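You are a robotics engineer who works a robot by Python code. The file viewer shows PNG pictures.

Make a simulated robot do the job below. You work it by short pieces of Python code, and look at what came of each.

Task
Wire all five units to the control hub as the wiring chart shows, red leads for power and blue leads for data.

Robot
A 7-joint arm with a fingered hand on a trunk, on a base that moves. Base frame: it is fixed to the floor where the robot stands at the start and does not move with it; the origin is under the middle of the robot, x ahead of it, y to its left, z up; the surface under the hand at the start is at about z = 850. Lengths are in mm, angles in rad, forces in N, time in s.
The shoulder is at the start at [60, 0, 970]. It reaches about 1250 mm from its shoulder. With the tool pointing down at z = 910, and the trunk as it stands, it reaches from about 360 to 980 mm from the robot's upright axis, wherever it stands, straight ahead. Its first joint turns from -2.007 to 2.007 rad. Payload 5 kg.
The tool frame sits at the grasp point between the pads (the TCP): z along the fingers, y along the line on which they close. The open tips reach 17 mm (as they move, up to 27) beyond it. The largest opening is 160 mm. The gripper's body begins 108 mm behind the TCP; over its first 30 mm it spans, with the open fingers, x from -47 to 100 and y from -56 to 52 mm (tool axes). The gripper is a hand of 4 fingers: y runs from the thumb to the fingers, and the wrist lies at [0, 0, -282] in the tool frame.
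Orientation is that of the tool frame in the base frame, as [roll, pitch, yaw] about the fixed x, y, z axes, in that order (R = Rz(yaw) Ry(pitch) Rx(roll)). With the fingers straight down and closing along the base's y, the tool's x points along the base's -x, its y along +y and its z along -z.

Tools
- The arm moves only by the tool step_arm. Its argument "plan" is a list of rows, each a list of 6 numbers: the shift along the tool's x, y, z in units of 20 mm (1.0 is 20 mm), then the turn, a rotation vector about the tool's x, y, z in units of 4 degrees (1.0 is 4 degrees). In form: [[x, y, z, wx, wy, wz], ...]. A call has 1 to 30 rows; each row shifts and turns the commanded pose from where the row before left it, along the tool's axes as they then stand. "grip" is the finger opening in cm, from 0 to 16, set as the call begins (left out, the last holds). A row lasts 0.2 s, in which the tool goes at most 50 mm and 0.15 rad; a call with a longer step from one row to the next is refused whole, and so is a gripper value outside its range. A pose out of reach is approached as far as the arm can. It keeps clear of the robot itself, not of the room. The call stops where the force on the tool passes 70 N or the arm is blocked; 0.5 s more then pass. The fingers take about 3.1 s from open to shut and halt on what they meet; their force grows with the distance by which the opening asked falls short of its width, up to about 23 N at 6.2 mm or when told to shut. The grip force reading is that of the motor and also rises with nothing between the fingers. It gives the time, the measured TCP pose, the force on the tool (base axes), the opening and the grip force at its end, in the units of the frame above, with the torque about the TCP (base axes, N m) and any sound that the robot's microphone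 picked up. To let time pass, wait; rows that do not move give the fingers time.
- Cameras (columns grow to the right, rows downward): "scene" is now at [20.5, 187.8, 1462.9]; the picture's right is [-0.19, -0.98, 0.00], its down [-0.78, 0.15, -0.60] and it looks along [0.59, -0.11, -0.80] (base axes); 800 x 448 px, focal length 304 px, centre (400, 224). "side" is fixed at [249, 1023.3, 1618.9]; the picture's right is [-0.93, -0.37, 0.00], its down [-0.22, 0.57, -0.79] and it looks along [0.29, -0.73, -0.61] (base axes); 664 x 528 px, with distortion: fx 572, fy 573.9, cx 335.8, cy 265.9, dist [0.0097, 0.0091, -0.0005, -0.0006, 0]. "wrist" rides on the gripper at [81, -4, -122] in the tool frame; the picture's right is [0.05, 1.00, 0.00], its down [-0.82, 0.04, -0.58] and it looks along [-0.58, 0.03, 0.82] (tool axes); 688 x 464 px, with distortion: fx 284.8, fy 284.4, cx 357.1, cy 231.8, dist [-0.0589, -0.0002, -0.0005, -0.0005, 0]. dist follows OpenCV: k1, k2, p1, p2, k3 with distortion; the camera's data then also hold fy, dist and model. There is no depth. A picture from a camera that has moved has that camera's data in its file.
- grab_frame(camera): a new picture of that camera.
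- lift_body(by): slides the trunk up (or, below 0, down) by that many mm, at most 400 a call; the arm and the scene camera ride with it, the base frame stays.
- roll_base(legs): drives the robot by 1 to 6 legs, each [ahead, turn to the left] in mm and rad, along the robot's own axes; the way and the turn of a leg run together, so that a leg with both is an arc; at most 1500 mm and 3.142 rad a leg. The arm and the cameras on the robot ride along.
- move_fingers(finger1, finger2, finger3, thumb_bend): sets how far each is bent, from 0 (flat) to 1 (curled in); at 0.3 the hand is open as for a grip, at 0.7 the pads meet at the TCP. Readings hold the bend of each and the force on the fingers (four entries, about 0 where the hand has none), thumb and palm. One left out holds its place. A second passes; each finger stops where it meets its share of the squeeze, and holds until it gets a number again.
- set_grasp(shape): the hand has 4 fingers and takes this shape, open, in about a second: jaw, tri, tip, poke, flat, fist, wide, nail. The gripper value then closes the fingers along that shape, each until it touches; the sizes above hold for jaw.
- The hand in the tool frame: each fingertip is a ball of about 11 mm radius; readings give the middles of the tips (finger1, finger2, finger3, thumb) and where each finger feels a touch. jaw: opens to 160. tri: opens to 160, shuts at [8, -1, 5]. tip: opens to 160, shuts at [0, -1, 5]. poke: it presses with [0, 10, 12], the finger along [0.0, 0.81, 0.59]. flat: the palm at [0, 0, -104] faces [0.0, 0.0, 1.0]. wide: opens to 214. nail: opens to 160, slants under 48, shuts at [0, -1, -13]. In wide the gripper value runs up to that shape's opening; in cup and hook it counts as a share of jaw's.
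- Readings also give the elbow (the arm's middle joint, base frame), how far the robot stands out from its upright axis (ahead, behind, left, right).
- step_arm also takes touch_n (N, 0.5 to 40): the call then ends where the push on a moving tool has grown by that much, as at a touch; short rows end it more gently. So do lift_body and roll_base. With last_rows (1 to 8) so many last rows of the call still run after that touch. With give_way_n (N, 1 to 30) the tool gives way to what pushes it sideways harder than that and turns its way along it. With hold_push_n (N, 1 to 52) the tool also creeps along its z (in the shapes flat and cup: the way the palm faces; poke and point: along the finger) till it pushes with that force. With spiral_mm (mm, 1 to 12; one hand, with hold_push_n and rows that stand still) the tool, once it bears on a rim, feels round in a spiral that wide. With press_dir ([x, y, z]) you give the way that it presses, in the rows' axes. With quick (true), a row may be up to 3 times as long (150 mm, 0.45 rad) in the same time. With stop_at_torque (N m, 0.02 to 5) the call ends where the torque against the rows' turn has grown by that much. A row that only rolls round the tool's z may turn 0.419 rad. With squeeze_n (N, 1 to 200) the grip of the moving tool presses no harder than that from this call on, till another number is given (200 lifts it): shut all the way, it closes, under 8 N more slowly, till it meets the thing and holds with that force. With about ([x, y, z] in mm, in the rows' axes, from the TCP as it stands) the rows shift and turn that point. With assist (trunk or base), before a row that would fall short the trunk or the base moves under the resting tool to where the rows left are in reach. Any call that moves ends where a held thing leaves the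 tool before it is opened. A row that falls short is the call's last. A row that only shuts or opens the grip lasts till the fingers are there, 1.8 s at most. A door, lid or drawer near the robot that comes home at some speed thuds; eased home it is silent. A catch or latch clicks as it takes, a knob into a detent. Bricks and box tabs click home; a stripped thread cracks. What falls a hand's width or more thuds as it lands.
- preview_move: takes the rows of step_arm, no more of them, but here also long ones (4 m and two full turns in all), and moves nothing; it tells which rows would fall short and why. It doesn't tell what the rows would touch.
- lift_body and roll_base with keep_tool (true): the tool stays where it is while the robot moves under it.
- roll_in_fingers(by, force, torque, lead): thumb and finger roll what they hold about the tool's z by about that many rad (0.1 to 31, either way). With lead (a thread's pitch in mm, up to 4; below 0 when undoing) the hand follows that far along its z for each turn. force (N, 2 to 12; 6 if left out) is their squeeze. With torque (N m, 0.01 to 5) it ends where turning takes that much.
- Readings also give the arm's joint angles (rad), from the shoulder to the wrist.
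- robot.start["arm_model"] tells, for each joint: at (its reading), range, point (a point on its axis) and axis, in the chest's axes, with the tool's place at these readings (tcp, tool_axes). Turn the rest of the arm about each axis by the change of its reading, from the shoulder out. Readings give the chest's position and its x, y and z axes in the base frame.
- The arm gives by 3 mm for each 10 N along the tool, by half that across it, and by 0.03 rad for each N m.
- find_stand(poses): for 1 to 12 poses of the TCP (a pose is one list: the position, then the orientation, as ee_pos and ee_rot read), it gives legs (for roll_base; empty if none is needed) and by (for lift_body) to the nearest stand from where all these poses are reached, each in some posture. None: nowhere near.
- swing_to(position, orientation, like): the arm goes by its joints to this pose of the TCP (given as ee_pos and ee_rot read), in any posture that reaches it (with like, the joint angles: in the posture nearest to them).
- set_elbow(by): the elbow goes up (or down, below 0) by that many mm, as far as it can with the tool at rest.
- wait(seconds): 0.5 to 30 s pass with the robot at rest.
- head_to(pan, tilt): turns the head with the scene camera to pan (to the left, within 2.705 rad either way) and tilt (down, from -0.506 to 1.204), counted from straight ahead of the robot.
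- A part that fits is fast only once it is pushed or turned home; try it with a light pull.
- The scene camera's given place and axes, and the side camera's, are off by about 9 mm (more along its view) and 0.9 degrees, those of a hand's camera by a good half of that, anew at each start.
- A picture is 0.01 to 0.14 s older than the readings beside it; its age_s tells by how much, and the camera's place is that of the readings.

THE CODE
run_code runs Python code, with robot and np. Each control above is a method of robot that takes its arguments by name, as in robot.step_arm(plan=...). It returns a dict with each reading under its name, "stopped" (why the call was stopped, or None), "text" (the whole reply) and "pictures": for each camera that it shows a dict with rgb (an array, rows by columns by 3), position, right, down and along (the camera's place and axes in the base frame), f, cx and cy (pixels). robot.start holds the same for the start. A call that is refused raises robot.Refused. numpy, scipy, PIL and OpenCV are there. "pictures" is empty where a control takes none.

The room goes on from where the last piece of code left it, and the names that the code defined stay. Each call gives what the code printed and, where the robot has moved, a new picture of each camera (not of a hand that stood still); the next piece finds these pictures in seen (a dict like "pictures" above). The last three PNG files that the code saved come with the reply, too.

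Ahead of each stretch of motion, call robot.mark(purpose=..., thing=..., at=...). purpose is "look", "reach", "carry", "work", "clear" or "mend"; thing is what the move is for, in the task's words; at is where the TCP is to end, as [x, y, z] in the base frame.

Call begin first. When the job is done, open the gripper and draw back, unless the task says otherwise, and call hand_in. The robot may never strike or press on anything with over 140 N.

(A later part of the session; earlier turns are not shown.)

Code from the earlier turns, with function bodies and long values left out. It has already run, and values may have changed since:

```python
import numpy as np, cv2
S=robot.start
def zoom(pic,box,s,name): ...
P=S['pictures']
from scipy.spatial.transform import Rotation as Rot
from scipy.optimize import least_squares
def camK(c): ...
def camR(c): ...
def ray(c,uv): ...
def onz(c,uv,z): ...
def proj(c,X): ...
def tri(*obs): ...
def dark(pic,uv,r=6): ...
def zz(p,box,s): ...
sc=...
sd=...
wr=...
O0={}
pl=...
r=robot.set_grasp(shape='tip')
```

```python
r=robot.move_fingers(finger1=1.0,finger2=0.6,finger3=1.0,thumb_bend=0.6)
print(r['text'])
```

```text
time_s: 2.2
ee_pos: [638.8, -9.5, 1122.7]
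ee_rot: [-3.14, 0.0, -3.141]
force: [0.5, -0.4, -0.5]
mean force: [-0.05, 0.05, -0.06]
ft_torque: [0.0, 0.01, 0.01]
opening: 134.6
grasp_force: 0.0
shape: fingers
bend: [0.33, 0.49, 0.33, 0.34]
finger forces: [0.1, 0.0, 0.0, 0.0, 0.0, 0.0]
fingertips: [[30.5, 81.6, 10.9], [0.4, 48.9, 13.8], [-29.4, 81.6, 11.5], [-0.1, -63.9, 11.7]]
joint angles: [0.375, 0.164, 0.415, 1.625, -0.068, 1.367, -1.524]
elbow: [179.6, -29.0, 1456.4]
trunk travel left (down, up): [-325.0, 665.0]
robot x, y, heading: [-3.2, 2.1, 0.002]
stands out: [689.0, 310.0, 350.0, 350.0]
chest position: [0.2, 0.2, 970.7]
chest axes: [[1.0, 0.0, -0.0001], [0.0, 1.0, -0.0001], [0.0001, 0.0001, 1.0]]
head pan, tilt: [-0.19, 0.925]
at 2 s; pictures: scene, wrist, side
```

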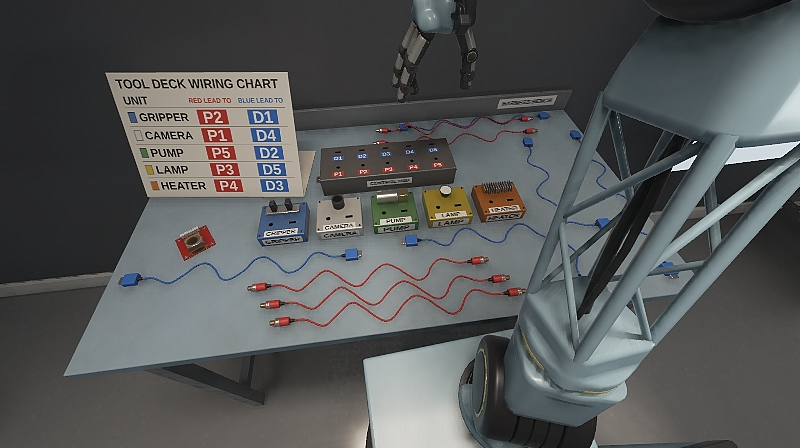

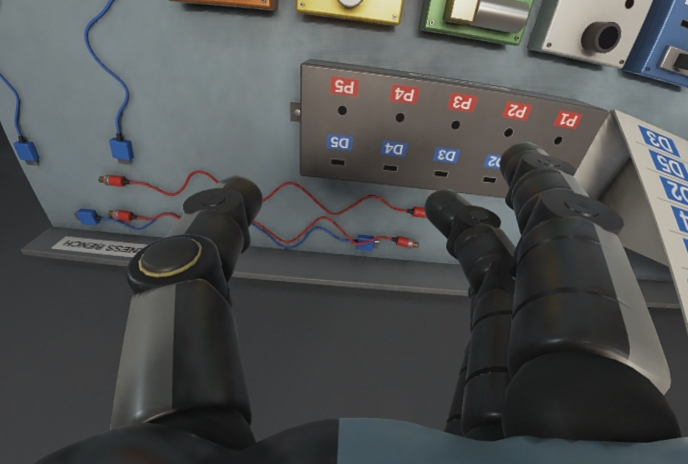

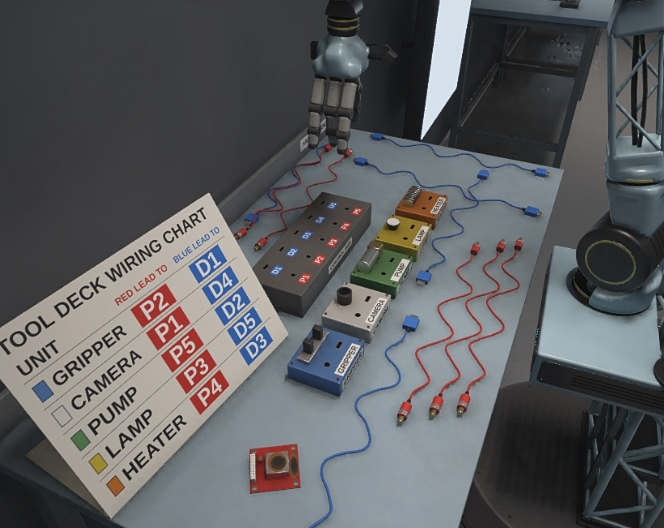

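```python
r=robot.wait(seconds=2)
print(r['text'])
```

```text
time_s: 4.2
ee_pos: [638.8, -9.5, 1122.7]
ee_rot: [-3.14, 0.0, -3.141]
force: [0.5, 0.5, 0.1]
mean force: [-0.17, 0.05, 0.06]
ft_torque: [-0.01, 0.03, 0.04]
opening: 29.3
grasp_force: 0.1
shape: fingers
bend: [0.73, 0.6, 0.73, 0.6]
finger forces: [0.0, 0.0, 0.0, 0.1, 0.0, 0.0]
fingertips: [[30.1, -0.7, 8.2], [0.8, 30.8, 4.9], [-29.8, -1.7, 7.9], [0.5, -33.3, 4.1]]
joint angles: [0.375, 0.164, 0.415, 1.625, -0.068, 1.367, -1.524]
elbow: [179.6, -29.0, 1456.4]
trunk travel left (down, up): [-325.0, 665.0]
robot x, y, heading: [-3.2, 2.1, 0.002]
stands out: [689.0, 310.0, 350.0, 350.0]
chest position: [0.2, 0.2, 970.7]
chest axes: [[1.0, 0.0, -0.0001], [0.0, 1.0, -0.0001], [0.0001, 0.0001, 1.0]]
head pan, tilt: [-0.19, 0.925]
at 4 s; pictures: scene, wrist, side
```

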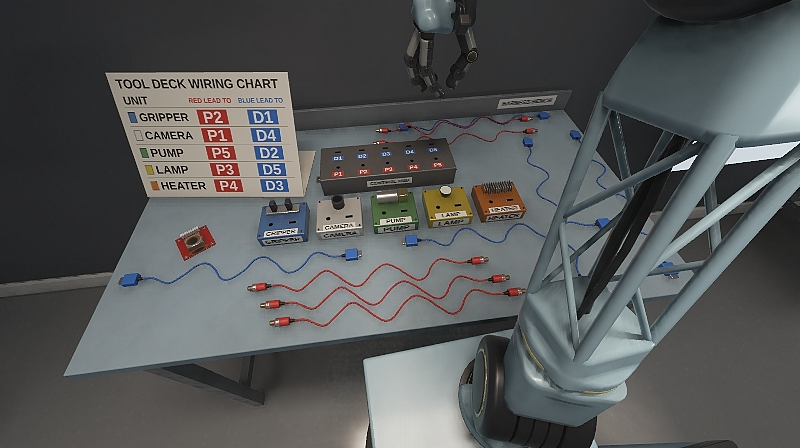

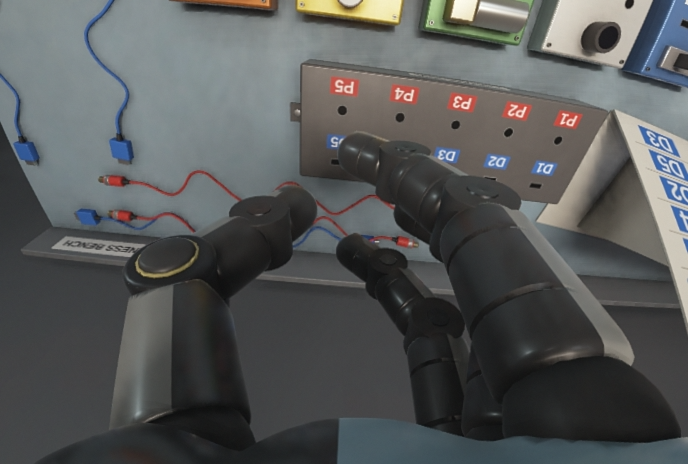

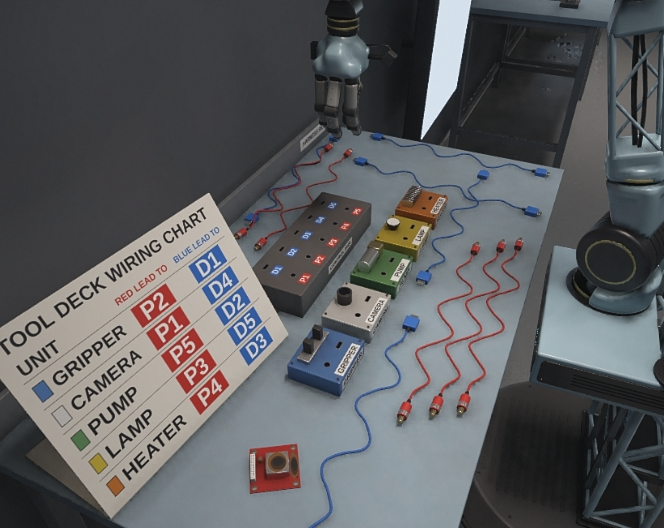

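```python
r=robot.wait(seconds=2.5)
print(r['text'])
```

```text
time_s: 6.8
ee_pos: [638.8, -9.5, 1122.7]
ee_rot: [-3.14, 0.0, -3.141]
force: [-0.4, -1.0, -0.2]
mean force: [0.07, 0.09, 0.15]
ft_torque: [-0.03, -0.01, 0.0]
opening: 23.6
grasp_force: 0.0
shape: fingers
bend: [0.86, 0.6, 0.86, 0.6]
finger forces: [0.0, 0.0, 0.0, 0.1, 0.0, 0.0]
fingertips: [[29.8, -21.6, -18.3], [0.8, 30.8, 4.9], [-29.9, -21.5, -17.5], [0.5, -33.3, 4.1]]
joint angles: [0.375, 0.164, 0.415, 1.625, -0.068, 1.367, -1.524]
elbow: [179.6, -29.0, 1456.4]
trunk travel left (down, up): [-325.0, 665.0]
robot x, y, heading: [-3.2, 2.1, 0.002]
stands out: [689.0, 310.0, 350.0, 350.0]
chest position: [0.2, 0.2, 970.7]
chest axes: [[1.0, 0.0, -0.0001], [0.0, 1.0, -0.0001], [0.0001, 0.0001, 1.0]]
head pan, tilt: [-0.19, 0.925]
at 7 s; pictures: scene, wrist, side
```

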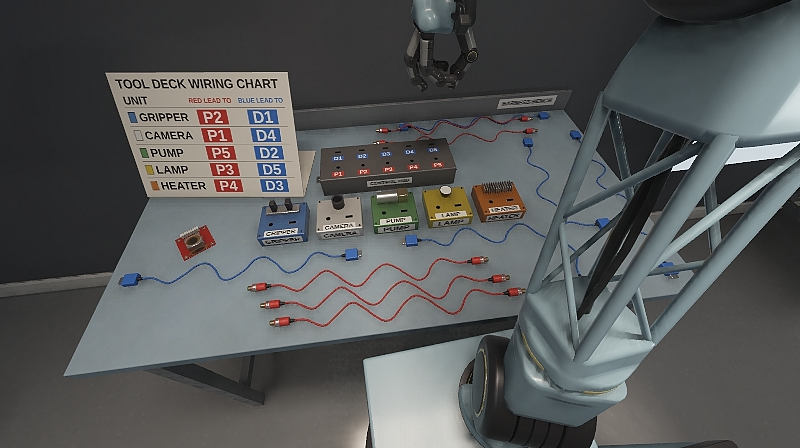

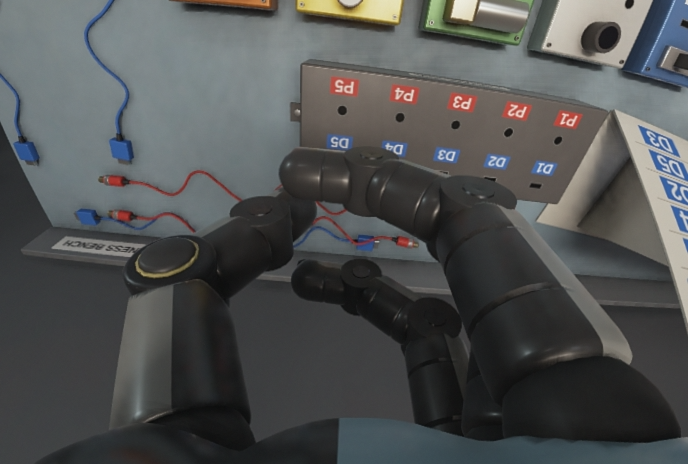

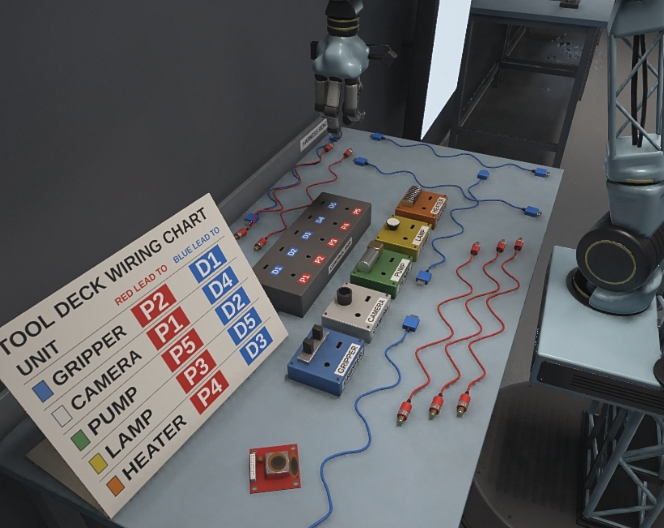

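```python
r=robot.wait(seconds=3.5)
print(r['text'])
```

```text
time_s: 10.2
ee_pos: [638.8, -9.5, 1122.7]
ee_rot: [-3.14, 0.0, -3.141]
force: [-0.7, -0.7, -0.5]
mean force: [-0.05, 0.07, 0.08]
ft_torque: [-0.03, 0.01, 0.02]
opening: 41.1
grasp_force: 0.1
shape: fingers
bend: [1.0, 0.6, 1.0, 0.61]
finger forces: [0.0, 0.1, 0.1, 0.0, 0.1, 0.0]
fingertips: [[29.6, -25.2, -52.9], [0.8, 30.8, 4.9], [-29.9, -25.0, -52.9], [0.0, -21.9, -5.7]]
joint angles: [0.375, 0.164, 0.415, 1.625, -0.068, 1.367, -1.524]
elbow: [179.6, -29.0, 1456.4]
trunk travel left (down, up): [-325.0, 665.0]
robot x, y, heading: [-3.2, 2.1, 0.002]
stands out: [689.0, 310.0, 350.0, 350.0]
chest position: [0.2, 0.2, 970.7]
chest axes: [[1.0, 0.0, -0.0001], [0.0, 1.0, -0.0001], [0.0001, 0.0001, 1.0]]
head pan, tilt: [-0.19, 0.925]
at 10 s; pictures: scene, wrist, side
```

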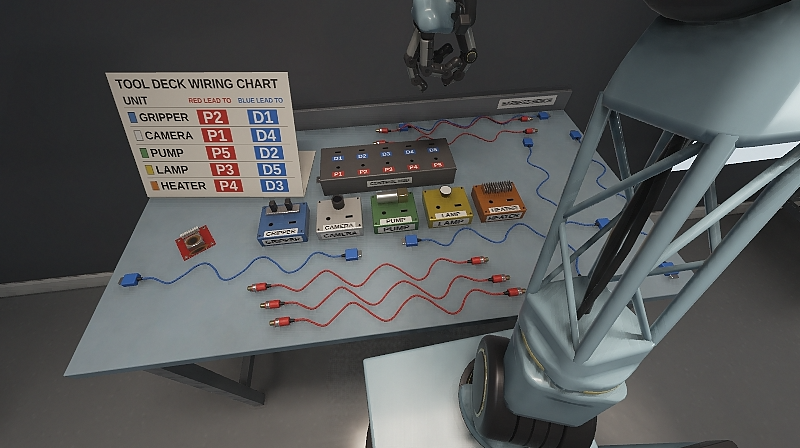

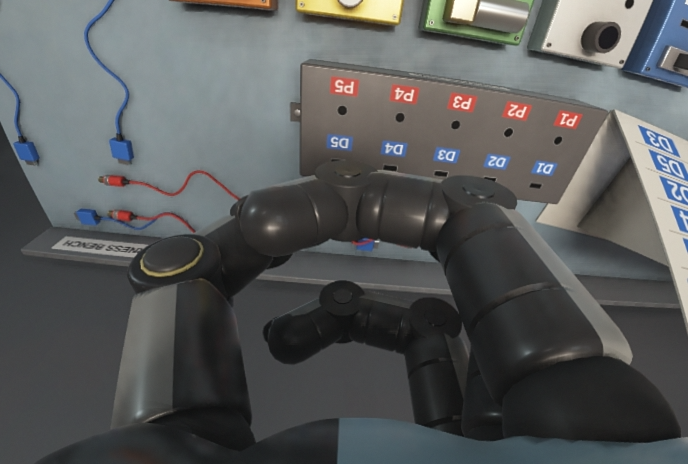

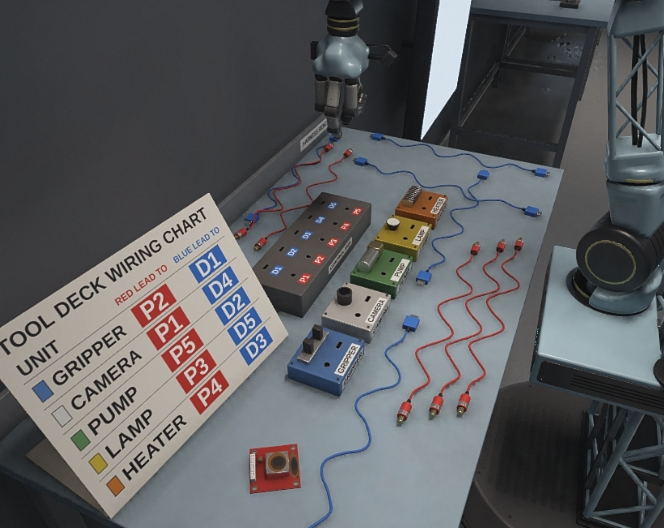

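```python
def Rof(r): return Rot.from_euler('xyz',r['ee_rot']).as_matrix()
def toolcam(c,r):
    R=Rof(r);p=np.array(r['ee_pos'])
    d=dict(c);d['position']=R.T@(c['position']-p)
    for k in('right','down','along'): d[k]=R.T@c[k]
    return d
tc=toolcam(seen['wrist'],r)
print({k:tc[k] for k in('position','right','down','along')})
def onplane(c,uv,n,d):
    o,v=ray(c,uv);n=np.array(n,float);return o+v*(d-o@n)/(v@n)
for n,uv,x in [('f1 dip',(342,170),41),('f1 pip',(478,193),43),('f3 dip',(341,297),-19),('f3 pip',(435,316),-17),('th pip',(165,257),14),('th dip',(240,207),11)]:
    print(n,onplane(tc,uv,[1,0,0],x))
print(proj(tc,r['fingertips']))
zoom(seen['wrist'],(100,130,600,430),3,'a.png')
zoom(seen['scene'],(380,0,500,110),8,'b.png')
```

```text
{'position': array([  81.3 ,   -3.25, -122.99]), 'right': array([ 0.05,  1.  , -0.  ]), 'down': array([-0.82,  0.04, -0.58]), 'along': array([-0.58,  0.03,  0.82])}
f1 dip [ 41.    -6.25 -28.51]
f1 pip [ 43.    36.24 -45.45]
f3 dip [-19.    -5.25 -33.64]
f3 pip [-17.    35.79 -44.65]
th pip [ 14.   -67.62 -48.05]
th dip [ 11.   -54.83  -7.07]
[[275.73 234.3 ]
 [412.28 218.98]
 [292.65 346.41]
 [310.78 227.33]]
at 10 s; pictures: a.png, b.png
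```

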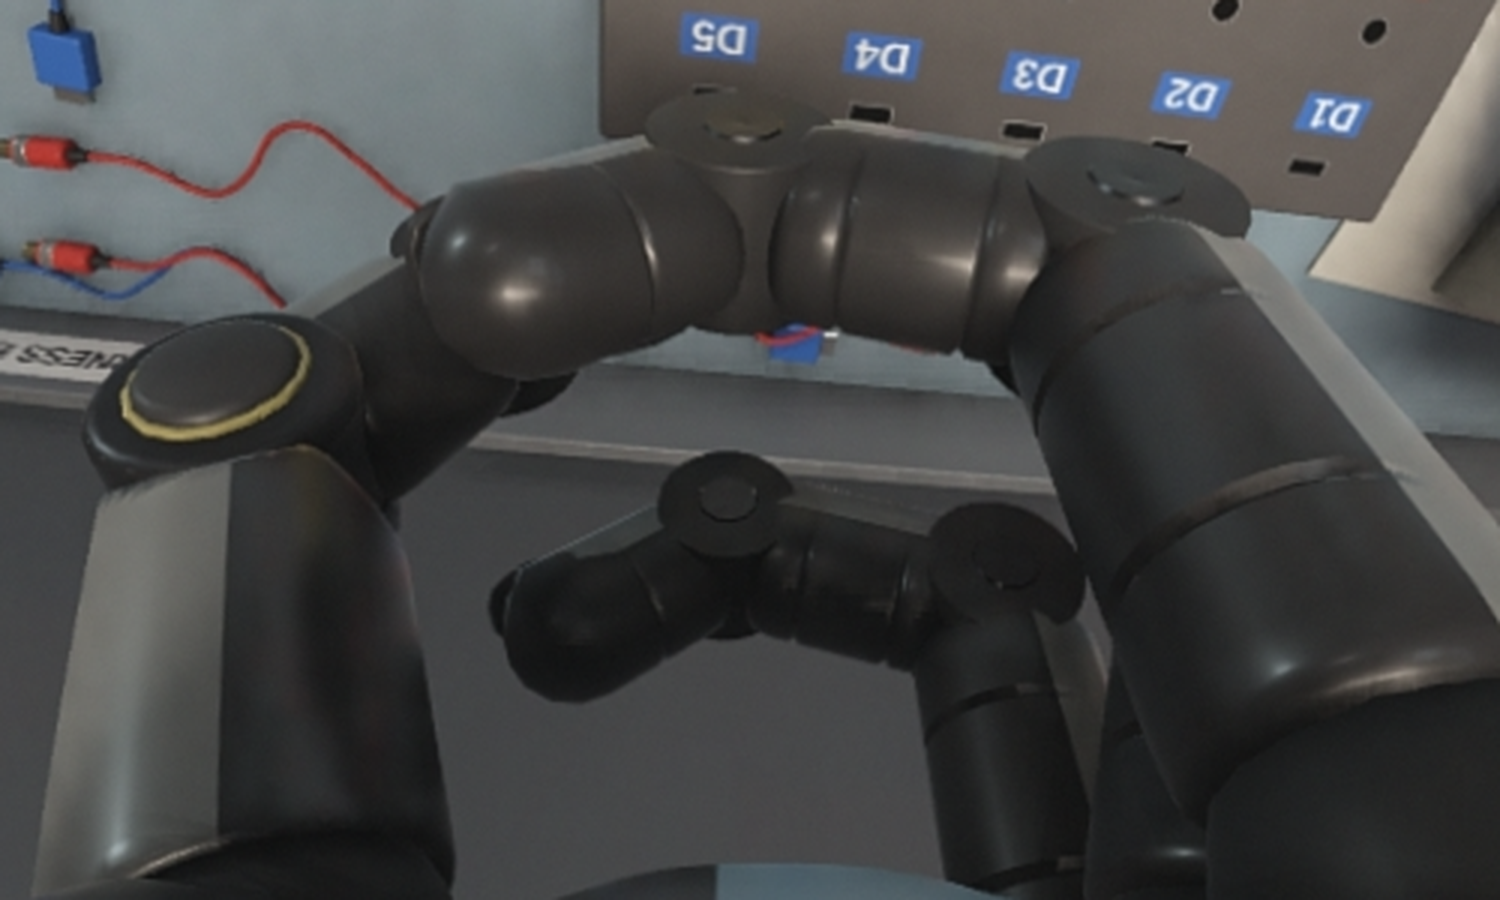

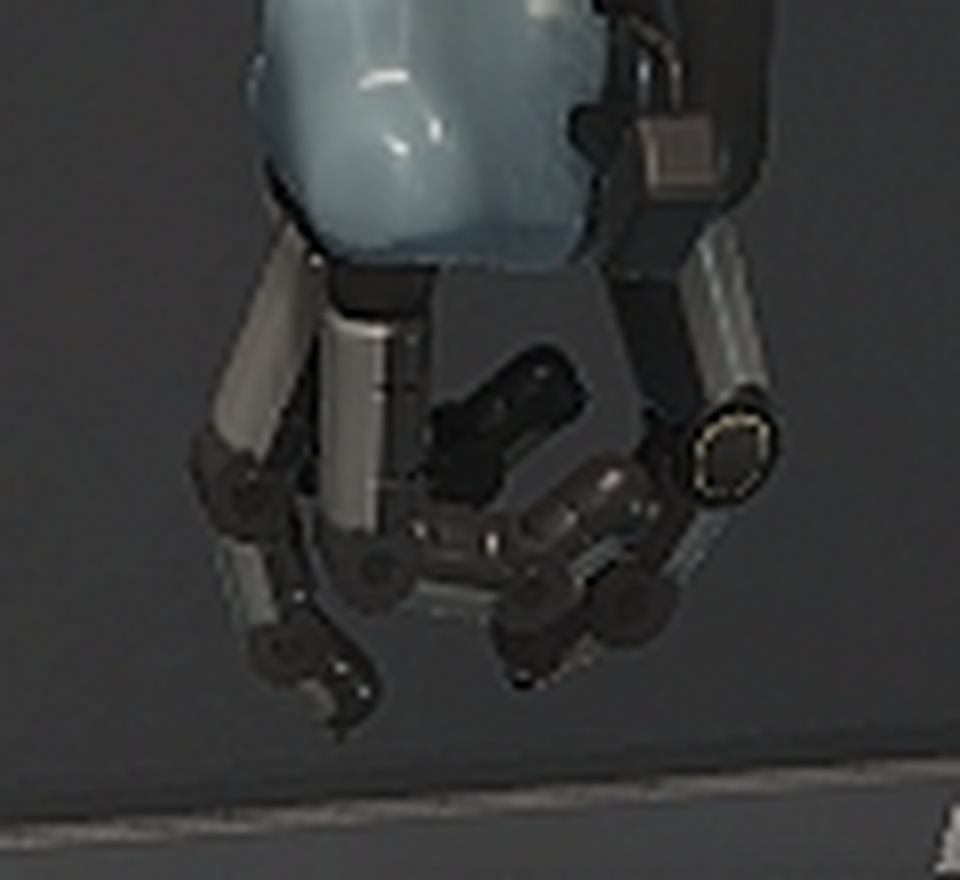

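```python
W0=P['wrist'];C0=P['scene'];D0=P['side']
print('skirting',onz(C0,(50,292),0),onz(C0,(5,297),0),onz(C0,(100,286),0))
print('backboard top right',tri((C0,zz((1060,52),(360,80),5)),(W0,zz((105,655),(0,120),5))))
print('table back right',tri((C0,zz((1020,150),(360,80),5)),(W0,zz((263,530),(0,120),5))))
print('bb foot',onz(W0,(282,250.5),850),onz(W0,(460,266),850),onz(C0,(300,130),850),onz(C0,(420,120),850))
for k,uv in {'R5a':(405,241),'B5a':(366,243),'R4a':(421,212),'R4b':(116,181),'R5b':(121,215),'B5b':(88,217),'B3a':(121,149),'B4a':(27,151)}.items(): print(k,onz(W0,uv,858))
# lead length from R2
pts=[(920,665),(975,662),(1058,697),(1135,640),(1210,585),(1285,630),(1365,675),(1440,612),(1520,553)]
X=np.array([onz(C0,zz(p,(100,170),5),853) for p in pts]+[onz(C0,zz(p,(360,80),5),853) for p in [(310,1050),(400,1095),(450,1035),(500,980),(590,1002),(642,998)]])
print(X,np.linalg.norm(np.diff(X,axis=0),axis=1),np.linalg.norm(np.diff(X,axis=0),axis=1).sum())
M=S['arm_model']
AT=np.array(M['at']);RG=np.array(M['range']);PT=np.array(M['point']);AX=np.array(M['axis']);AX/=np.linalg.norm(AX,axis=1)[:,None]
T0=np.array(M['tcp']);R0=np.array(M['tool_axes']).T
def rodr(a,t):
    K=np.array([[0,-a[2],a[1]],[a[2],0,-a[0]],[-a[1],a[0],0]]);return np.eye(3)+np.sin(t)*K+(1-np.cos(t))*K@K
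def fk(q,full=False):
    R=np.eye(3);t=np.zeros(3);pts=[];axs=[]
    for i in range(7):
        p=R@PT[i]+t;a=R@AX[i];pts.append(p);axs.append(a)
        Q=rodr(a,q[i]-AT[i]);R=Q@R;t=Q@(t-p)+p
    if full: return R@T0+t,R@R0,np.array(pts),np.array(axs)
    return R@T0+t,R@R0
def ik(p,R,q0,chest,it=60,qn=None):
    q=np.array(q0,float);pl=np.array(p)-chest
    for i in range(it):
        x,Rr,pts,axs=fk(q,True)
        e=np.r_[(pl-x)/300,Rot.from_matrix(R@Rr.T).as_rotvec()]
        if np.linalg.norm(e)<1e-4: break
        J=np.vstack([np.cross(axs,x-pts).T/300,axs.T])
        w=np.ones(7)
        for _ in range(3):
            Jw=J*w
            dq=w*(Jw.T@np.linalg.solve(Jw@Jw.T+1e-4*np.eye(6),e))
            bad=((q<=RG[:,0]+1e-6)&(dq<0))|((q>=RG[:,1]-1e-6)&(dq>0))
            if not bad.any(): break
            w[bad]=0
        n=np.abs(dq).max()
        if n>.3:dq*=.3/n
        q=np.clip(q+dq,RG[:,0],RG[:,1])
    return q,np.linalg.norm(e)
print(fk(S['joint angles']))
```

```text
skirting [1013.69 1835.18    0.  ] [1026.72 2047.28    0.  ] [1001.65 1595.15    0.  ]
backboard top right (array([ 854.39, -549.97,  923.97]), [3.5, 3.5])
table back right (array([ 853.15, -553.29,  852.58]), [3.7, 3.7])
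bb foot [ 885.2 -129.8  850. ] [906.02 199.85 850.  ] [917.43 350.41 850.  ] [896.83 -50.55 850.  ]
R5a [846.58  84.99 858.  ]
B5a [854.28  18.64 858.  ]
R4a [787.59 101.92 858.  ]
R4b [ 754.81 -374.63  858.  ]
R5b [ 817.7  -393.06  858.  ]
B5b [ 824.57 -456.94  858.  ]
B3a [ 703.14 -345.    858.  ]
B4a [ 707.58 -505.64  858.  ]
[[314.98 380.36 853.  ]
 [311.95 357.66 853.  ]
 [289.85 323.58 853.  ]
 [309.1  291.02 853.  ]
 [328.51 257.79 853.  ]
 [301.55 227.92 853.  ]
 [275.19 197.11 853.  ]
 [297.15 161.58 853.  ]
 [317.99 122.31 853.  ]
 [288.72  88.48 853.  ]
 [261.47  55.74 853.  ]
 [284.04  27.02 853.  ]
 [305.42  -2.46 853.  ]
 [287.55 -38.19 853.  ]
 [285.05 -61.43 853.  ]] [22.9  40.62 37.82 38.48 40.24 40.55 41.77 44.46 44.74 42.6  36.52 36.42 39.94 23.38] 530.4441162658695
(array([637.92,  -8.74, 153.17]), array([[-1., -0., -0.],
       [-0.,  1., -0.],
       [ 0., -0., -1.]]))
at 10 s; pictures: none, as the robot has not moved
```

```python
UP=np.array([0,0,1.]);CT=np.array([0,-1,5.])
def unit(v): v=np.array(v,float);return v/np.linalg.norm(v)
def hdir(deg): return np.array([np.cos(np.radians(deg)),np.sin(np.radians(deg)),0])
def Rplug(a,w,phi):
    # tool orientation with plug axis a, closing axis w; phi>0: plug tip leans to tool +x
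    a=unit(a);w=unit(w-a*(a@w));n=np.cross(w,a);f=np.radians(phi)
    z=np.cos(f)*a-np.sin(f)*n;x=np.sin(f)*a+np.cos(f)*n
    return np.array([x,w,z]).T
def Rgrasp(deg,phi=43):
    a=hdir(deg);return Rplug(a,np.cross(a,UP)*np.sign(phi),phi)
def Rins(deg,phi=43):
    # deg: horizontal direction in which the fingers point
    return Rplug(-UP,np.cross(UP,hdir(deg))*np.sign(phi),phi)
print(Rgrasp(90),Rins(0),Rins(0,-58),Rgrasp(90,-58),sep='\n')
TA=-3.4
cands={'B1a':(431,715,90),'B1b':(404,230,-90),'B2a':(416,85,90),'B2b':(380,-410,-90),'B3a':(703,-345,0),'B3b':(238,-275,180),'B4a':(708,-506,0),'B4b':(235,-490,180),
'R1a':(359,429,90),'R3a':(274,379,90),'R1b':(333,-52,-90),'R3b':(245,-102,-90),'R4b':(755,-375,-90),'R4a':(788,102,90),'R5b':(818,-393,-90),'B5b':(825,-457,-90),'B5a':(854,19,90)}
poses={k:(np.array([v[0],v[1],862.]),Rgrasp(v[2]+TA)) for k,v in cands.items()}
for k,v in {'D2':(705,166,932),'D5':(692,-30,932),'P1':(647,235,932),'P5':(630,-26,932),'g':(504,357,907),'p':(488,89,907),'l':(481,-48,907),'h':(473,-182,907)}.items(): poses[k]=(np.array(v,float),Rins(TA))
poses['D1A']=(np.array([711,231,932.]),Rins(TA,-58))
q0=np.array(S['joint angles'])
def slerp(Ra,Rb,s): return Ra@Rot.from_rotvec(s*Rot.from_matrix(Ra.T@Rb).as_rotvec()).as_matrix()
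def follow(q,pa,Ra,pb,Rb,ch,n=8):
    for s in np.linspace(0,1,n+1)[1:]:
        q,e=ik(pa+(pb-pa)*s,slerp(Ra,Rb,s),q,ch)
    return q,e
for bx,bz in [(0,0),(-100,0),(-100,-150),(-140,-100)]:
    ch=np.array([bx,0,970.7+bz]);print('---',bx,bz)
    pn=np.array([620,50,1000.]);Rn=Rins(0)
    qn,e=follow(np.array([0,.2,0,1.6,0,1.3,-1.57]),np.array([638,0,1123.]),R0,pn,Rn,ch)
    for k,(p,R) in poses.items():
        q,e=follow(qn,pn,Rn,p,R,ch)
        print(k,q,round(e,3) if e>1e-3 else '')
```

```text
[[ 0.    1.    0.  ]
 [ 0.68 -0.    0.73]
 [ 0.73  0.   -0.68]]
[[-0.73  0.    0.68]
 [ 0.    1.   -0.  ]
 [-0.68  0.   -0.73]]
[[ 0.53  0.    0.85]
 [ 0.   -1.    0.  ]
 [ 0.85  0.   -0.53]]
[[-0.   -1.    0.  ]
 [-0.85  0.    0.53]
 [-0.53 -0.   -0.85]]
--- 0 0
B1a [-0.36  0.68  0.78  1.9   0.27  0.02  0.64] 
B1b [-0.5   0.49  0.46  2.06 -0.58  1.46 -1.76] 
B2a [ 0.11  0.18 -0.24  2.53  1.01  1.04 -1.1 ] 
B2b [-0.    0.26 -0.6   2.47 -1.55  0.56 -2.21] 
B3a [-1.95 -0.31 -2.49  2.14 -2.19 -0.15 -3.  ] 0.273
B3b [ 0.14  0.39 -0.57  2.27 -0.3   1.22 -2.06] 
B4a [-1.88 -0.31 -2.57  2.05 -2.28 -0.2  -3.  ] 0.493
B4b [ 0.34  0.69 -0.78  1.88 -0.24  1.2  -2.47] 
R1a [-0.18  0.2   0.52  2.53  1.86  0.51 -1.04] 
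R3a [ 1.58 -0.1   2.24  2.57  1.54  0.66 -0.66] 0.193
R1b [ 0.77  0.7   1.48  2.57 -0.98  1.66 -1.54] 0.06
R3b [ 1.77 -0.22  2.09  2.57 -0.57  1.07 -2.29] 0.32
R4b [-0.    0.72 -0.34  1.6  -0.81  0.86 -2.78] 
R4a [ 0.2   0.69  0.07  1.61  0.88  1.12 -0.59] 
R5b [ 0.05  0.83 -0.31  1.38 -0.74  0.93 -2.88] 
B5b [ 0.11  0.88 -0.35  1.28 -0.69  0.9  -2.98] 
B5a [ 0.24  0.83  0.    1.33  0.84  1.29 -0.55] 
D2 [ 0.3   0.27  0.76  2.2  -1.56  0.47  0.24] 
D5 [ 0.44  0.14  0.42  2.3  -2.13  0.08  0.55] 
P1 [ 0.29  0.28  0.95  2.25 -1.53  0.63  0.34] 
P5 [ 1.86 -0.1   1.78  2.44 -0.91 -0.11 -0.61] 
g [ 0.1   0.45  1.25  2.31 -1.51  1.07  0.64] 
p [ 0.81 -0.3   1.08  2.57 -0.06  0.12 -1.1 ] 0.155
l [ 1.21 -0.31  0.92  2.57  1.21  0.39 -2.83] 0.207
h [-0.7  -0.31 -1.22  2.57  0.62  0.12 -2.72] 0.107
D1A [ 0.05  0.36  0.67  2.25 -2.06  0.77 -2.35] 
--- -100 0
B1a [-0.49  0.68  0.48  1.73  0.99  0.26 -0.07] 
B1b [-0.53  0.57  0.3   1.88 -0.63  1.48 -1.93] 
B2a [ 0.24  0.31 -0.02  2.31  1.    1.03 -0.97] 
B2b [ 0.24  0.34 -0.23  2.27 -1.36  0.69 -2.35] 
B3a [-0.33  1.54 -1.71  1.88 -0.83 -1.6  -3.  ] 
B3b [ 0.37  0.46 -0.2   2.06 -0.29  1.38 -1.92] 
B4a [ 1.05  0.76  0.46  1.58 -2.38 -0.3  -2.99] 
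B4b [ 0.58  0.67 -0.31  1.7  -0.38  1.41 -2.22] 
R1a [-0.22  0.31  0.34  2.34  1.58  0.56 -0.85] 
R3a [-0.32  0.16  0.22  2.56  1.71  0.63 -0.99] 
R1b [-0.22  0.25  0.17  2.42 -0.87  1.12 -2.03] 
R3b [ 0.94  0.72  1.5   2.57 -1.09  1.68 -1.65] 0.081
R4b [ 0.18  0.87 -0.05  1.25 -0.9   1.09 -2.82] 
R4a [ 0.19  0.87  0.1   1.26  0.8   1.21 -0.43] 
R5b [ 0.2   1.02 -0.04  0.95 -0.86  1.18 -2.95] 
B5b [ 0.34  1.09  0.15  0.81 -1.01  1.23 -3.  ] 
B5a [ 0.24  1.06  0.08  0.88  0.75  1.41 -0.35] 
D2 [-0.67  0.39 -0.43  1.97 -0.72  0.15 -0.51] 
D5 [ 0.01  0.29 -0.03  2.07 -0.35  0.03 -1.2 ] 
P1 [-0.88  0.35 -0.5   2.04 -0.98  0.23 -0.14] 
P5 [-0.11  0.2  -0.15  2.22 -0.44 -0.02 -1.1 ] 
g [-1.05  0.29 -0.28  2.16 -1.25  0.5   0.38] 
p [-0.77  0.03 -0.48  2.52 -2.05  0.25  0.76] 
l [-1.48  0.2  -1.67  2.56 -0.97 -0.29 -0.58] 
h [ 1.85  0.35  1.51  2.49  0.66 -0.11 -2.67] 
D1A [-0.71  0.44 -0.32  2.04 -2.16  0.39 -2.13] 
--- -100 -150
B1a [-0.5   0.51  0.46  1.62  0.62  0.46  0.42] 
B1b [-0.48  0.39  0.36  1.78 -0.6   1.71 -2.08] 
B2a [ 0.13  0.07 -0.14  2.19  0.86  1.25 -0.66] 
B2b [ 0.16  0.11 -0.3   2.15 -1.06  0.84 -2.81] 
B3a [ 0.98  0.42  0.55  1.77 -2.63 -0.29 -2.51] 
B3b [ 0.25  0.26 -0.33  1.96 -0.31  1.66 -2.03] 
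B4a [ 1.09  0.61  0.54  1.47 -2.74 -0.49 -2.55] 
B4b [ 0.46  0.53 -0.49  1.59 -0.37  1.62 -2.38] 
R1a [-0.25  0.05  0.28  2.22  1.15  0.71 -0.27] 
R3a [-0.28 -0.15  0.22  2.42  1.2   0.76 -0.31] 
R1b [-0.22 -0.01  0.16  2.29 -0.74  1.36 -2.35] 
R3b [-0.18 -0.22  0.14  2.49 -0.75  1.32 -2.41] 
R4b [ 0.21  0.75  0.01  1.13 -0.87  1.26 -3.  ] 
R4a [ 0.15  0.75  0.04  1.14  0.81  1.39 -0.27] 
R5b [ 0.49  1.    0.73  0.79 -1.41  1.57 -3.  ] 0.069
B5b [ 0.58  0.97  0.69  0.72 -1.37  1.49 -3.  ] 0.345
B5a [ 0.22  0.98  0.02  0.7   0.79  1.6  -0.18] 
D2 [-0.24  0.21  0.08  1.81 -0.61  0.48 -0.75] 
D5 [ 0.02  0.14 -0.01  1.91 -0.04  0.35 -1.51] 
P1 [-0.29  0.16  0.19  1.88 -0.77  0.56 -0.49] 
P5 [-0.    0.02 -0.03  2.05 -0.06  0.33 -1.49] 
g [-0.36  0.11  0.48  2.01 -0.98  0.76 -0.04] 
p [ 0.02 -0.22  0.27  2.34 -0.5   0.34 -0.83] 
l [-0.06 -0.26 -0.14  2.37 -0.05  0.28 -1.56] 
h [-0.17 -0.23 -0.57  2.31  0.4   0.34 -2.28] 
D1A [-0.25  0.24  0.22  1.91 -1.51  0.47 -2.95] 
--- -140 -100
B1a [-0.54  0.59  0.36  1.58  0.76  0.46  0.25] 
B1b [-0.5   0.49  0.29  1.74 -0.63  1.64 -2.08] 
B2a [ 0.15  0.21 -0.11  2.16  0.91  1.19 -0.73] 
B2b [ 0.2   0.24 -0.24  2.12 -1.1   0.81 -2.69] 
B3a [ 0.84  0.51  0.42  1.72 -2.49 -0.24 -2.64] 
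B3b [ 0.3   0.38 -0.25  1.91 -0.27  1.61 -1.98] 
B4a [ 0.98  0.7   0.44  1.42 -2.66 -0.44 -2.61] 
B4b [ 0.5   0.61 -0.39  1.55 -0.35  1.61 -2.31] 
R1a [-0.26  0.18  0.24  2.2   1.22  0.68 -0.42] 
R3a [-0.31  0.    0.16  2.41  1.3   0.71 -0.51] 
R1b [-0.2   0.13  0.15  2.26 -0.79  1.28 -2.28] 
R3b [-0.14 -0.05  0.15  2.47 -0.81  1.21 -2.3 ] 
R4b [ 0.19  0.88 -0.02  1.   -0.85  1.25 -3.  ] 
R4a [ 0.14  0.88  0.04  1.01  0.8   1.39 -0.26] 
R5b [ 0.45  1.12  0.78  0.62 -1.5   1.57 -3.  ] 0.187
B5b [ 0.53  1.1   0.79  0.57 -1.51  1.49 -3.  ] 0.39
B5a [ 0.21  1.19  0.04  0.4   0.78  1.66 -0.1 ] 
D2 [-0.38  0.32 -0.11  1.77 -0.56  0.38 -0.77] 
D5 [ 0.03  0.25  0.    1.87 -0.07  0.27 -1.48] 
P1 [-0.5   0.27 -0.08  1.85 -0.76  0.45 -0.48] 
P5 [ 0.01  0.14 -0.02  2.02 -0.08  0.23 -1.47] 
g [-0.63  0.2   0.14  2.01 -1.04  0.65  0.02] 
p [-0.15 -0.08  0.11  2.33 -0.92  0.26 -0.43] 
l [-0.09 -0.11 -0.17  2.37  0.03  0.13 -1.63] 
h [ 0.04 -0.06 -0.39  2.31  0.94  0.29 -2.78] 
D1A [-0.37  0.35  0.06  1.87 -1.66  0.42 -2.79]
at 10 s; pictures: none, as the robot has not moved
```

```python
LOG=[]
def brief(r):
    print('t',r['time_s'],'stop',r['stopped'],'pos',np.array(r['ee_pos']),'psi/tau/roll',np.round(ang(Rof(r)),1),'F',np.array(r.get('mean force',r['force'])),'open',r['opening'],'gf',r['grasp_force'])
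    print('  bend',r['bend'],'ff',r['finger forces'],'tips',r['fingertips'][1],r['fingertips'][3],'q',np.round(r['joint angles'],2))
RB=np.diag([-1.,1,-1])
def Rpt(psi,tau,rho=0):
    # psi: yaw; tau>0: camera side up; rho: roll about the horizontal axis
    return Rot.from_euler('ZXY',[psi,rho,tau],degrees=True).as_matrix()@RB
def ang(R):
    a=Rot.from_matrix(R@RB).as_euler('ZXY',degrees=True);return np.array([a[0],a[2],a[1]])
print(np.abs(Rpt(0,-43)-Rins(0)).max(),np.abs(Rpt(90,47)-Rgrasp(-90)).max())
def snap(r,cams=('wrist','scene','side'),tag=''):
    d={'r':r,'tag':tag}
    for c in cams:
        g=robot.grab_frame(camera=c);d[c]=g['pictures'][c]
    LOG.append(d);return d
LOG.append({'r':S,'tag':'start',**P})
LOG.append({'r':r,'tag':'start2',**seen})
robot.mark(purpose='reach',thing='blue lead',at=[404,230,865])
r=robot.move_fingers(finger1=0.0,finger2=0.62,thumb_bend=0.62)
brief(r)
r=robot.roll_base(legs=[[-130,0]])
print(r['text'])
d=snap(r,tag='rolled')
```

```text
1.1102230246251565e-16 2.1131595218039775e-16
t 11.5 stop None pos [ 638.8   -9.5 1122.7] psi/tau/roll [ 0.   0.  -0.1] F [0.12 0.02 0.1 ] open 22.5 gf 0.1
  bend [0.84, 0.62, 1.0, 0.63] ff [0.1, 0.1, 0.0, 0.0, 0.1, 0.0] tips [-0.1, 25.8, 6.1] [0.2, -18.2, -5.2] q [ 0.38  0.16  0.42  1.62 -0.07  1.37 -1.52]
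time_s: 13.5
ee_pos: [505.2, -12.4, 1122.8]
ee_rot: [-3.14, 0.002, 3.136]
force: [-0.3, 0.0, 0.6]
ft_torque: [-0.02, 0.01, 0.01]
opening: 74.9
grasp_force: 0.0
shape: fingers
bend: [0.48, 0.62, 1.0, 0.62]
finger forces: [0.1, 0.0, 0.0, 0.1, 0.0, 0.1]
fingertips: [[30.1, 56.2, 1.4], [-0.1, 25.8, 6.1], [-29.9, -25.0, -52.9], [-0.5, -29.6, 3.4]]
joint angles: [0.375, 0.164, 0.415, 1.625, -0.068, 1.367, -1.524]
elbow: [46.0, -28.2, 1452.9]
trunk travel left (down, up): [-325.0, 665.0]
robot x, y, heading: [-132.8, 1.2, -0.004]
stands out: [689.0, 310.0, 350.0, 350.0]
chest position: [-134.4, 0.8, 970.1]
chest axes: [[1.0, -0.0051, -0.0001], [0.0051, 1.0, -0.0001], [0.0001, 0.0001, 1.0]]
head pan, tilt: [-0.19, 0.925]
at 13 s; pictures: scene, wrist, side
```

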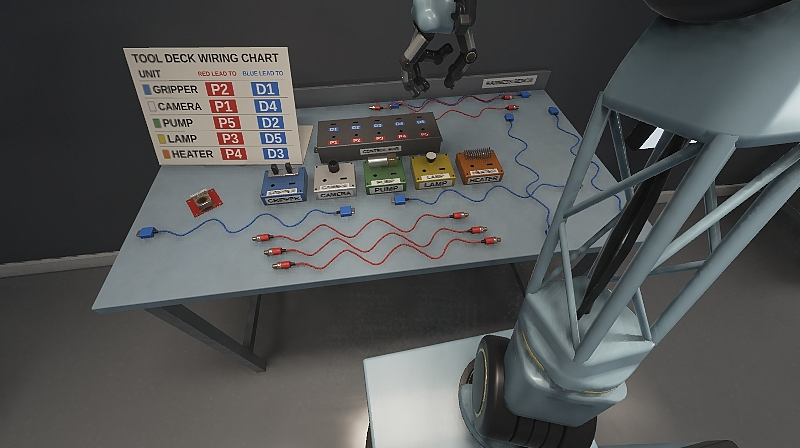

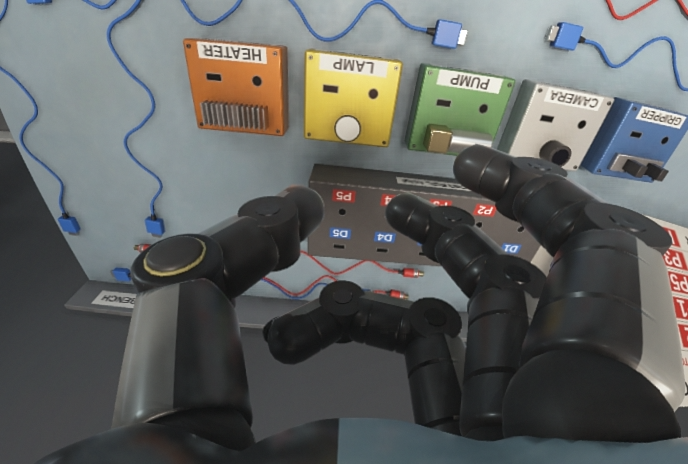

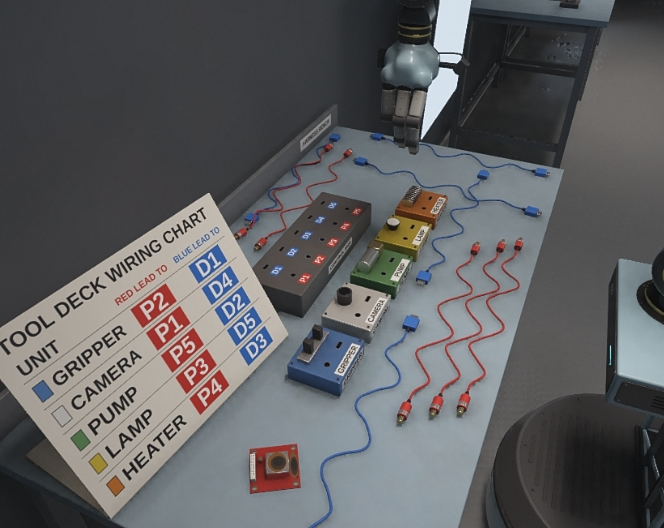

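```python
from scipy import ndimage as ni
SOCK={k:tri(*o)[0] for k,o in O0.items()}
CORR={'wrist':np.zeros(6),'scene':np.zeros(6),'side':np.zeros(6)}
def cc(c,name,corr=None):
    x=CORR[name] if corr is None else corr
    R=camR(c);d=dict(c);d['position']=np.array(c['position'])+R@x[:3]
    R2=R@Rot.from_rotvec(x[3:]/1000).as_matrix()
    d['right'],d['down'],d['along']=R2.T;return d
def sockoutline(k,X):
    u=hdir(TA);v=np.cross(UP,u)
    if 'P' in k: return np.array([X+4.8*(np.cos(t)*u+np.sin(t)*v) for t in np.linspace(0,6.283,17)[:-1]])
    return np.array([X+a*3.3*u+b*8.5*v for a,b in[(1,1),(1,-1),(-1,-1),(-1,1)]])
def findsock(c,k,X,tol=8):
    if (X-c['position'])@c['along']<40: return None
    Xc=(X-c['position'])@camR(c)
    if np.hypot(Xc[0],Xc[1])/Xc[2]>1.7: return None
    uv=proj(c,X);ol=proj(c,sockoutline(k,X));area=cv2.contourArea(ol.astype(np.float32))
    r=int(np.abs(ol-uv).max()+tol+2);H,W=c['rgb'].shape[:2]
    x,y=int(round(uv[0])),int(round(uv[1]))
    if x-r<0 or y-r<0 or x+r>=W or y+r>=H: return None
    w=c['rgb'][y-r:y+r+1,x-r:x+r+1].astype(float).max(2)
    bg=np.median(w);lo=max(w.min(),0)
    if bg-lo<25: return None
    lab,n=ni.label(w<(bg+lo)/2);best=None
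    for i in range(1,n+1):
        m=lab==i
        if m[0].any() or m[-1].any() or m[:,0].any() or m[:,-1].any(): continue
        if not 0.45*area-2<m.sum()<1.5*area+4: continue
        md=ni.binary_dilation(m,iterations=1);ring=ni.binary_dilation(m,iterations=3)&~ni.binary_dilation(m,iterations=2)
        b=np.median(w[ring]);l=np.median(w[ni.binary_erosion(m)]) if ni.binary_erosion(m).sum()>3 else w[m].min()
        if np.percentile(w[ring],5)<b*0.75: continue
        wt=np.clip((b-w)/(b-l),0,1)*md
        yy,xx=np.mgrid[y-r:y+r+1,x-r:x+r+1];p=np.array([(xx*wt).sum(),(yy*wt).sum()])/wt.sum()
        e=np.linalg.norm(p-uv)
        if e<tol and(best is None or e<best[0]): best=(e,p,wt.sum()/area)
    return None if best is None else best[1:]
OBS=[]
USED=set()
def addobs(i,cams=('wrist','scene','side'),tol=8,skip=()):
    d=LOG[i];i=i%len(LOG)
    for n in cams:
        if n not in d: continue
        OBS[:]=[o for o in OBS if not(o[0]==i and o[1]==n)]
        c=cc(d[n],n);got=[]
        for k,X in SOCK.items():
            if k in skip or k in USED: continue
            f=findsock(c,k,X,tol)
            if f is not None: OBS.append((i,n,k,f[0]));got.append('%s:%.2f'%(k,f[1]))
        print(i,n,' '.join(got))
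addobs(0,tol=5);addobs(1,('wrist',));addobs(2,('wrist',));addobs(2,('scene',),tol=5)
KEYS=list(SOCK)
def BA(verbose=True,dropout=2.5):
    views=sorted({(o[0],o[1]) for o in OBS})
    def unpack(x):
        co={n:x[6*j:6*j+6] for j,n in enumerate(('wrist','scene','side'))}
        xy=x[18:58].reshape(20,2);zh,zu=x[58:60]
        X={k:np.r_[xy[j],zh if k[0] in'PD' else zu] for j,k in enumerate(KEYS)}
        return co,X,x[60:].reshape(-1,6)
    def res(x,split=False):
        co,X,dv=unpack(x);out=[];per={}
        for j,(i,n) in enumerate(views):
            os=[o for o in OBS if o[0]==i and o[1]==n];c=cc(LOG[i][n],n,co[n]+dv[j])
            e=(proj(c,[X[o[2]] for o in os]).reshape(-1,2)-np.array([o[3] for o in os]));per[(i,n)]=(os,e);out.append(e.ravel()/0.25)
            out.append(dv[j]/(np.array([.4,.4,.4,1,1,1]) if n!='side' else .01))
        out+= [co['wrist']/[3,3,3,6,6,6],co['scene']/[5,5,7,10,10,10],co['side']/[5,5,7,10,10,10]]
        return per if split else np.concatenate(out)
    x0=np.r_[CORR['wrist'],CORR['scene'],CORR['side'],np.array([SOCK[k][:2] for k in KEYS]).ravel(),SOCK['P3'][2],SOCK['pP'][2],np.zeros(6*len(views))]
    s=least_squares(res,x0,loss='soft_l1',f_scale=2)
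    co,X,dv=unpack(s.x);CORR.update(co);SOCK.update(X)
    cov=np.linalg.pinv(s.jac.T@s.jac);sd=np.sqrt(np.diag(cov))
    for j,(v,(os,e)) in enumerate(res(s.x,True).items()):
        if verbose: print(v,len(os),'rms %.2f'%np.sqrt((e**2).mean()),dv[j],[(o[2],np.round(q,1).tolist()) for o,q in zip(os,e) if np.abs(q).max()>1])
    print('corr',CORR,'sd',sd[:6],sd[18:20],sd[58:60])
BA()
for k in KEYS: print(k,SOCK[k])
```

```text
0 wrist D2:0.77 D3:0.76 D4:0.79 D5:0.80 P1:0.95 P2:1.01 P3:1.01 P4:1.06 P5:1.06
0 scene D1:0.70 D2:0.69 D3:0.65 D4:0.66 D5:0.69 P1:0.87 P2:0.95 P3:0.90 P4:0.88 P5:0.91 gP:1.08 gD:0.79 cP:1.07 cD:0.92 pP:1.07 pD:0.76 lP:1.06 lD:0.85 hP:1.10 hD:0.86
0 side D1:0.72 D2:0.69 D3:0.68 D4:0.82 D5:0.74 P1:0.91 P2:0.87 P3:0.86 P4:0.97 P5:0.97 gP:1.10 gD:0.92 cP:1.13 cD:0.97 pP:0.95 pD:0.80 lP:1.01 lD:0.90 hP:1.09 hD:0.91
1 wrist D1:0.76 D3:0.76 D4:0.80 P1:0.95 P2:1.01 P3:1.02 P4:1.07 P5:1.06
2 wrist D4:0.72 D5:0.76 P5:0.98 gP:1.09 gD:0.89 cP:1.18 cD:1.01 pP:1.17 pD:0.98 lP:1.33 lD:1.10 hP:1.25 hD:0.98
2 scene D1:0.64 D2:0.69 D3:0.63 D4:0.44 D5:0.62 P1:0.90 P2:0.96 P3:0.97 P4:0.90 P5:0.78 gP:1.03 gD:0.76 cP:1.10 cD:0.83 pP:0.97 pD:0.64 lP:1.05 lD:0.91 hP:1.05 hD:0.81
(0, 'scene') 20 rms 0.05 [-0.05  0.01 -0.01 -0.1  -0.25 -0.14] []
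(0, 'side') 20 rms 0.05 [ 0. -0. -0. -0.  0.  0.] []
(0, 'wrist') 9 rms 0.04 [-0.16 -0.   -0.04  0.02 -0.25 -0.12] []
(1, 'wrist') 8 rms 0.04 [-0.19  0.05 -0.05 -0.09 -0.23 -0.2 ] []
(2, 'scene') 20 rms 0.17 [ 0.04 -0.01  0.01  0.06  0.23  0.12] []
(2, 'wrist') 13 rms 0.04 [ 0.37 -0.04  0.09  0.01  0.58  0.14] []
corr {'wrist': array([-0.02,  0.22,  0.37, -2.17,  3.03, -7.36]), 'scene': array([-0.41,  0.08, -0.48, -3.99, -1.57, -1.63]), 'side': array([ 1.28, -0.29, -0.57, -7.25,  1.25,  0.46])} sd [2.59 2.58 2.59 4.06 2.46 2.67] [2.98 2.76] [2.98 2.94]
D1 [707.72 234.63 906.88]
D2 [703.96 168.55 906.88]
D3 [700.17 102.25 906.88]
D4 [696.61  36.26 906.88]
D5 [692.97 -29.55 906.88]
P1 [645.57 238.22 906.88]
P2 [641.83 172.24 906.88]
P3 [638.2  106.17 906.88]
P4 [634.59  40.14 906.88]
P5 [630.9  -26.04 906.88]
gP [503.63 410.93 883.25]
gD [500.91 360.78 883.25]
cP [496.1  275.87 883.25]
cD [493.34 225.75 883.25]
pP [488.59 140.73 883.25]
pD [485.92  90.67 883.25]
lP [481.07   5.45 883.25]
lD [478.36 -44.82 883.25]
hP [ 473.61 -129.95  883.25]
hD [ 470.83 -180.02  883.25]
at 13 s; pictures: none, as the robot has not moved
```

```python
TA=np.degrees(np.arctan2(*( (SOCK['P5']-SOCK['P1'])[:2]*[1,-1])));print(TA)
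EU=hdir(TA);EV=np.cross(UP,EU)
def tf(X,o='P3'): 
    d=np.array(X)-SOCK[o];return np.array([d@EU,d@EV,X[2]])
w0=cc(LOG[1]['wrist'],'wrist');w2=cc(LOG[2]['wrist'],'wrist')
print([tf(onz(w0,p,907)) for p in[(301.5,64),(300.5,175),(610,111),(559,204)]])
print([tf(onz(w2,p,883),'lP') for p in[(305,50),(402,61),(391,146),(303,138)]])
zoom(w2,(410,0,620,110),8,'a.png')
zoom(w2,(170,20,420,160),6,'b.png')
```

```text
-3.176167330305838
[array([ -41.69, -178.01,  907.  ]), array([  84.99, -177.94,  907.  ]), array([-42.82, 180.82, 907.  ]), array([ 84.98, 181.05, 907.  ])]
[array([-36.32, -80.67, 883.  ]), array([-37.34,  27.12, 883.  ]), array([ 60.19,  31.64, 883.  ]), array([ 62.2 , -81.83, 883.  ])]
at 13 s; pictures: a.png, b.png
```

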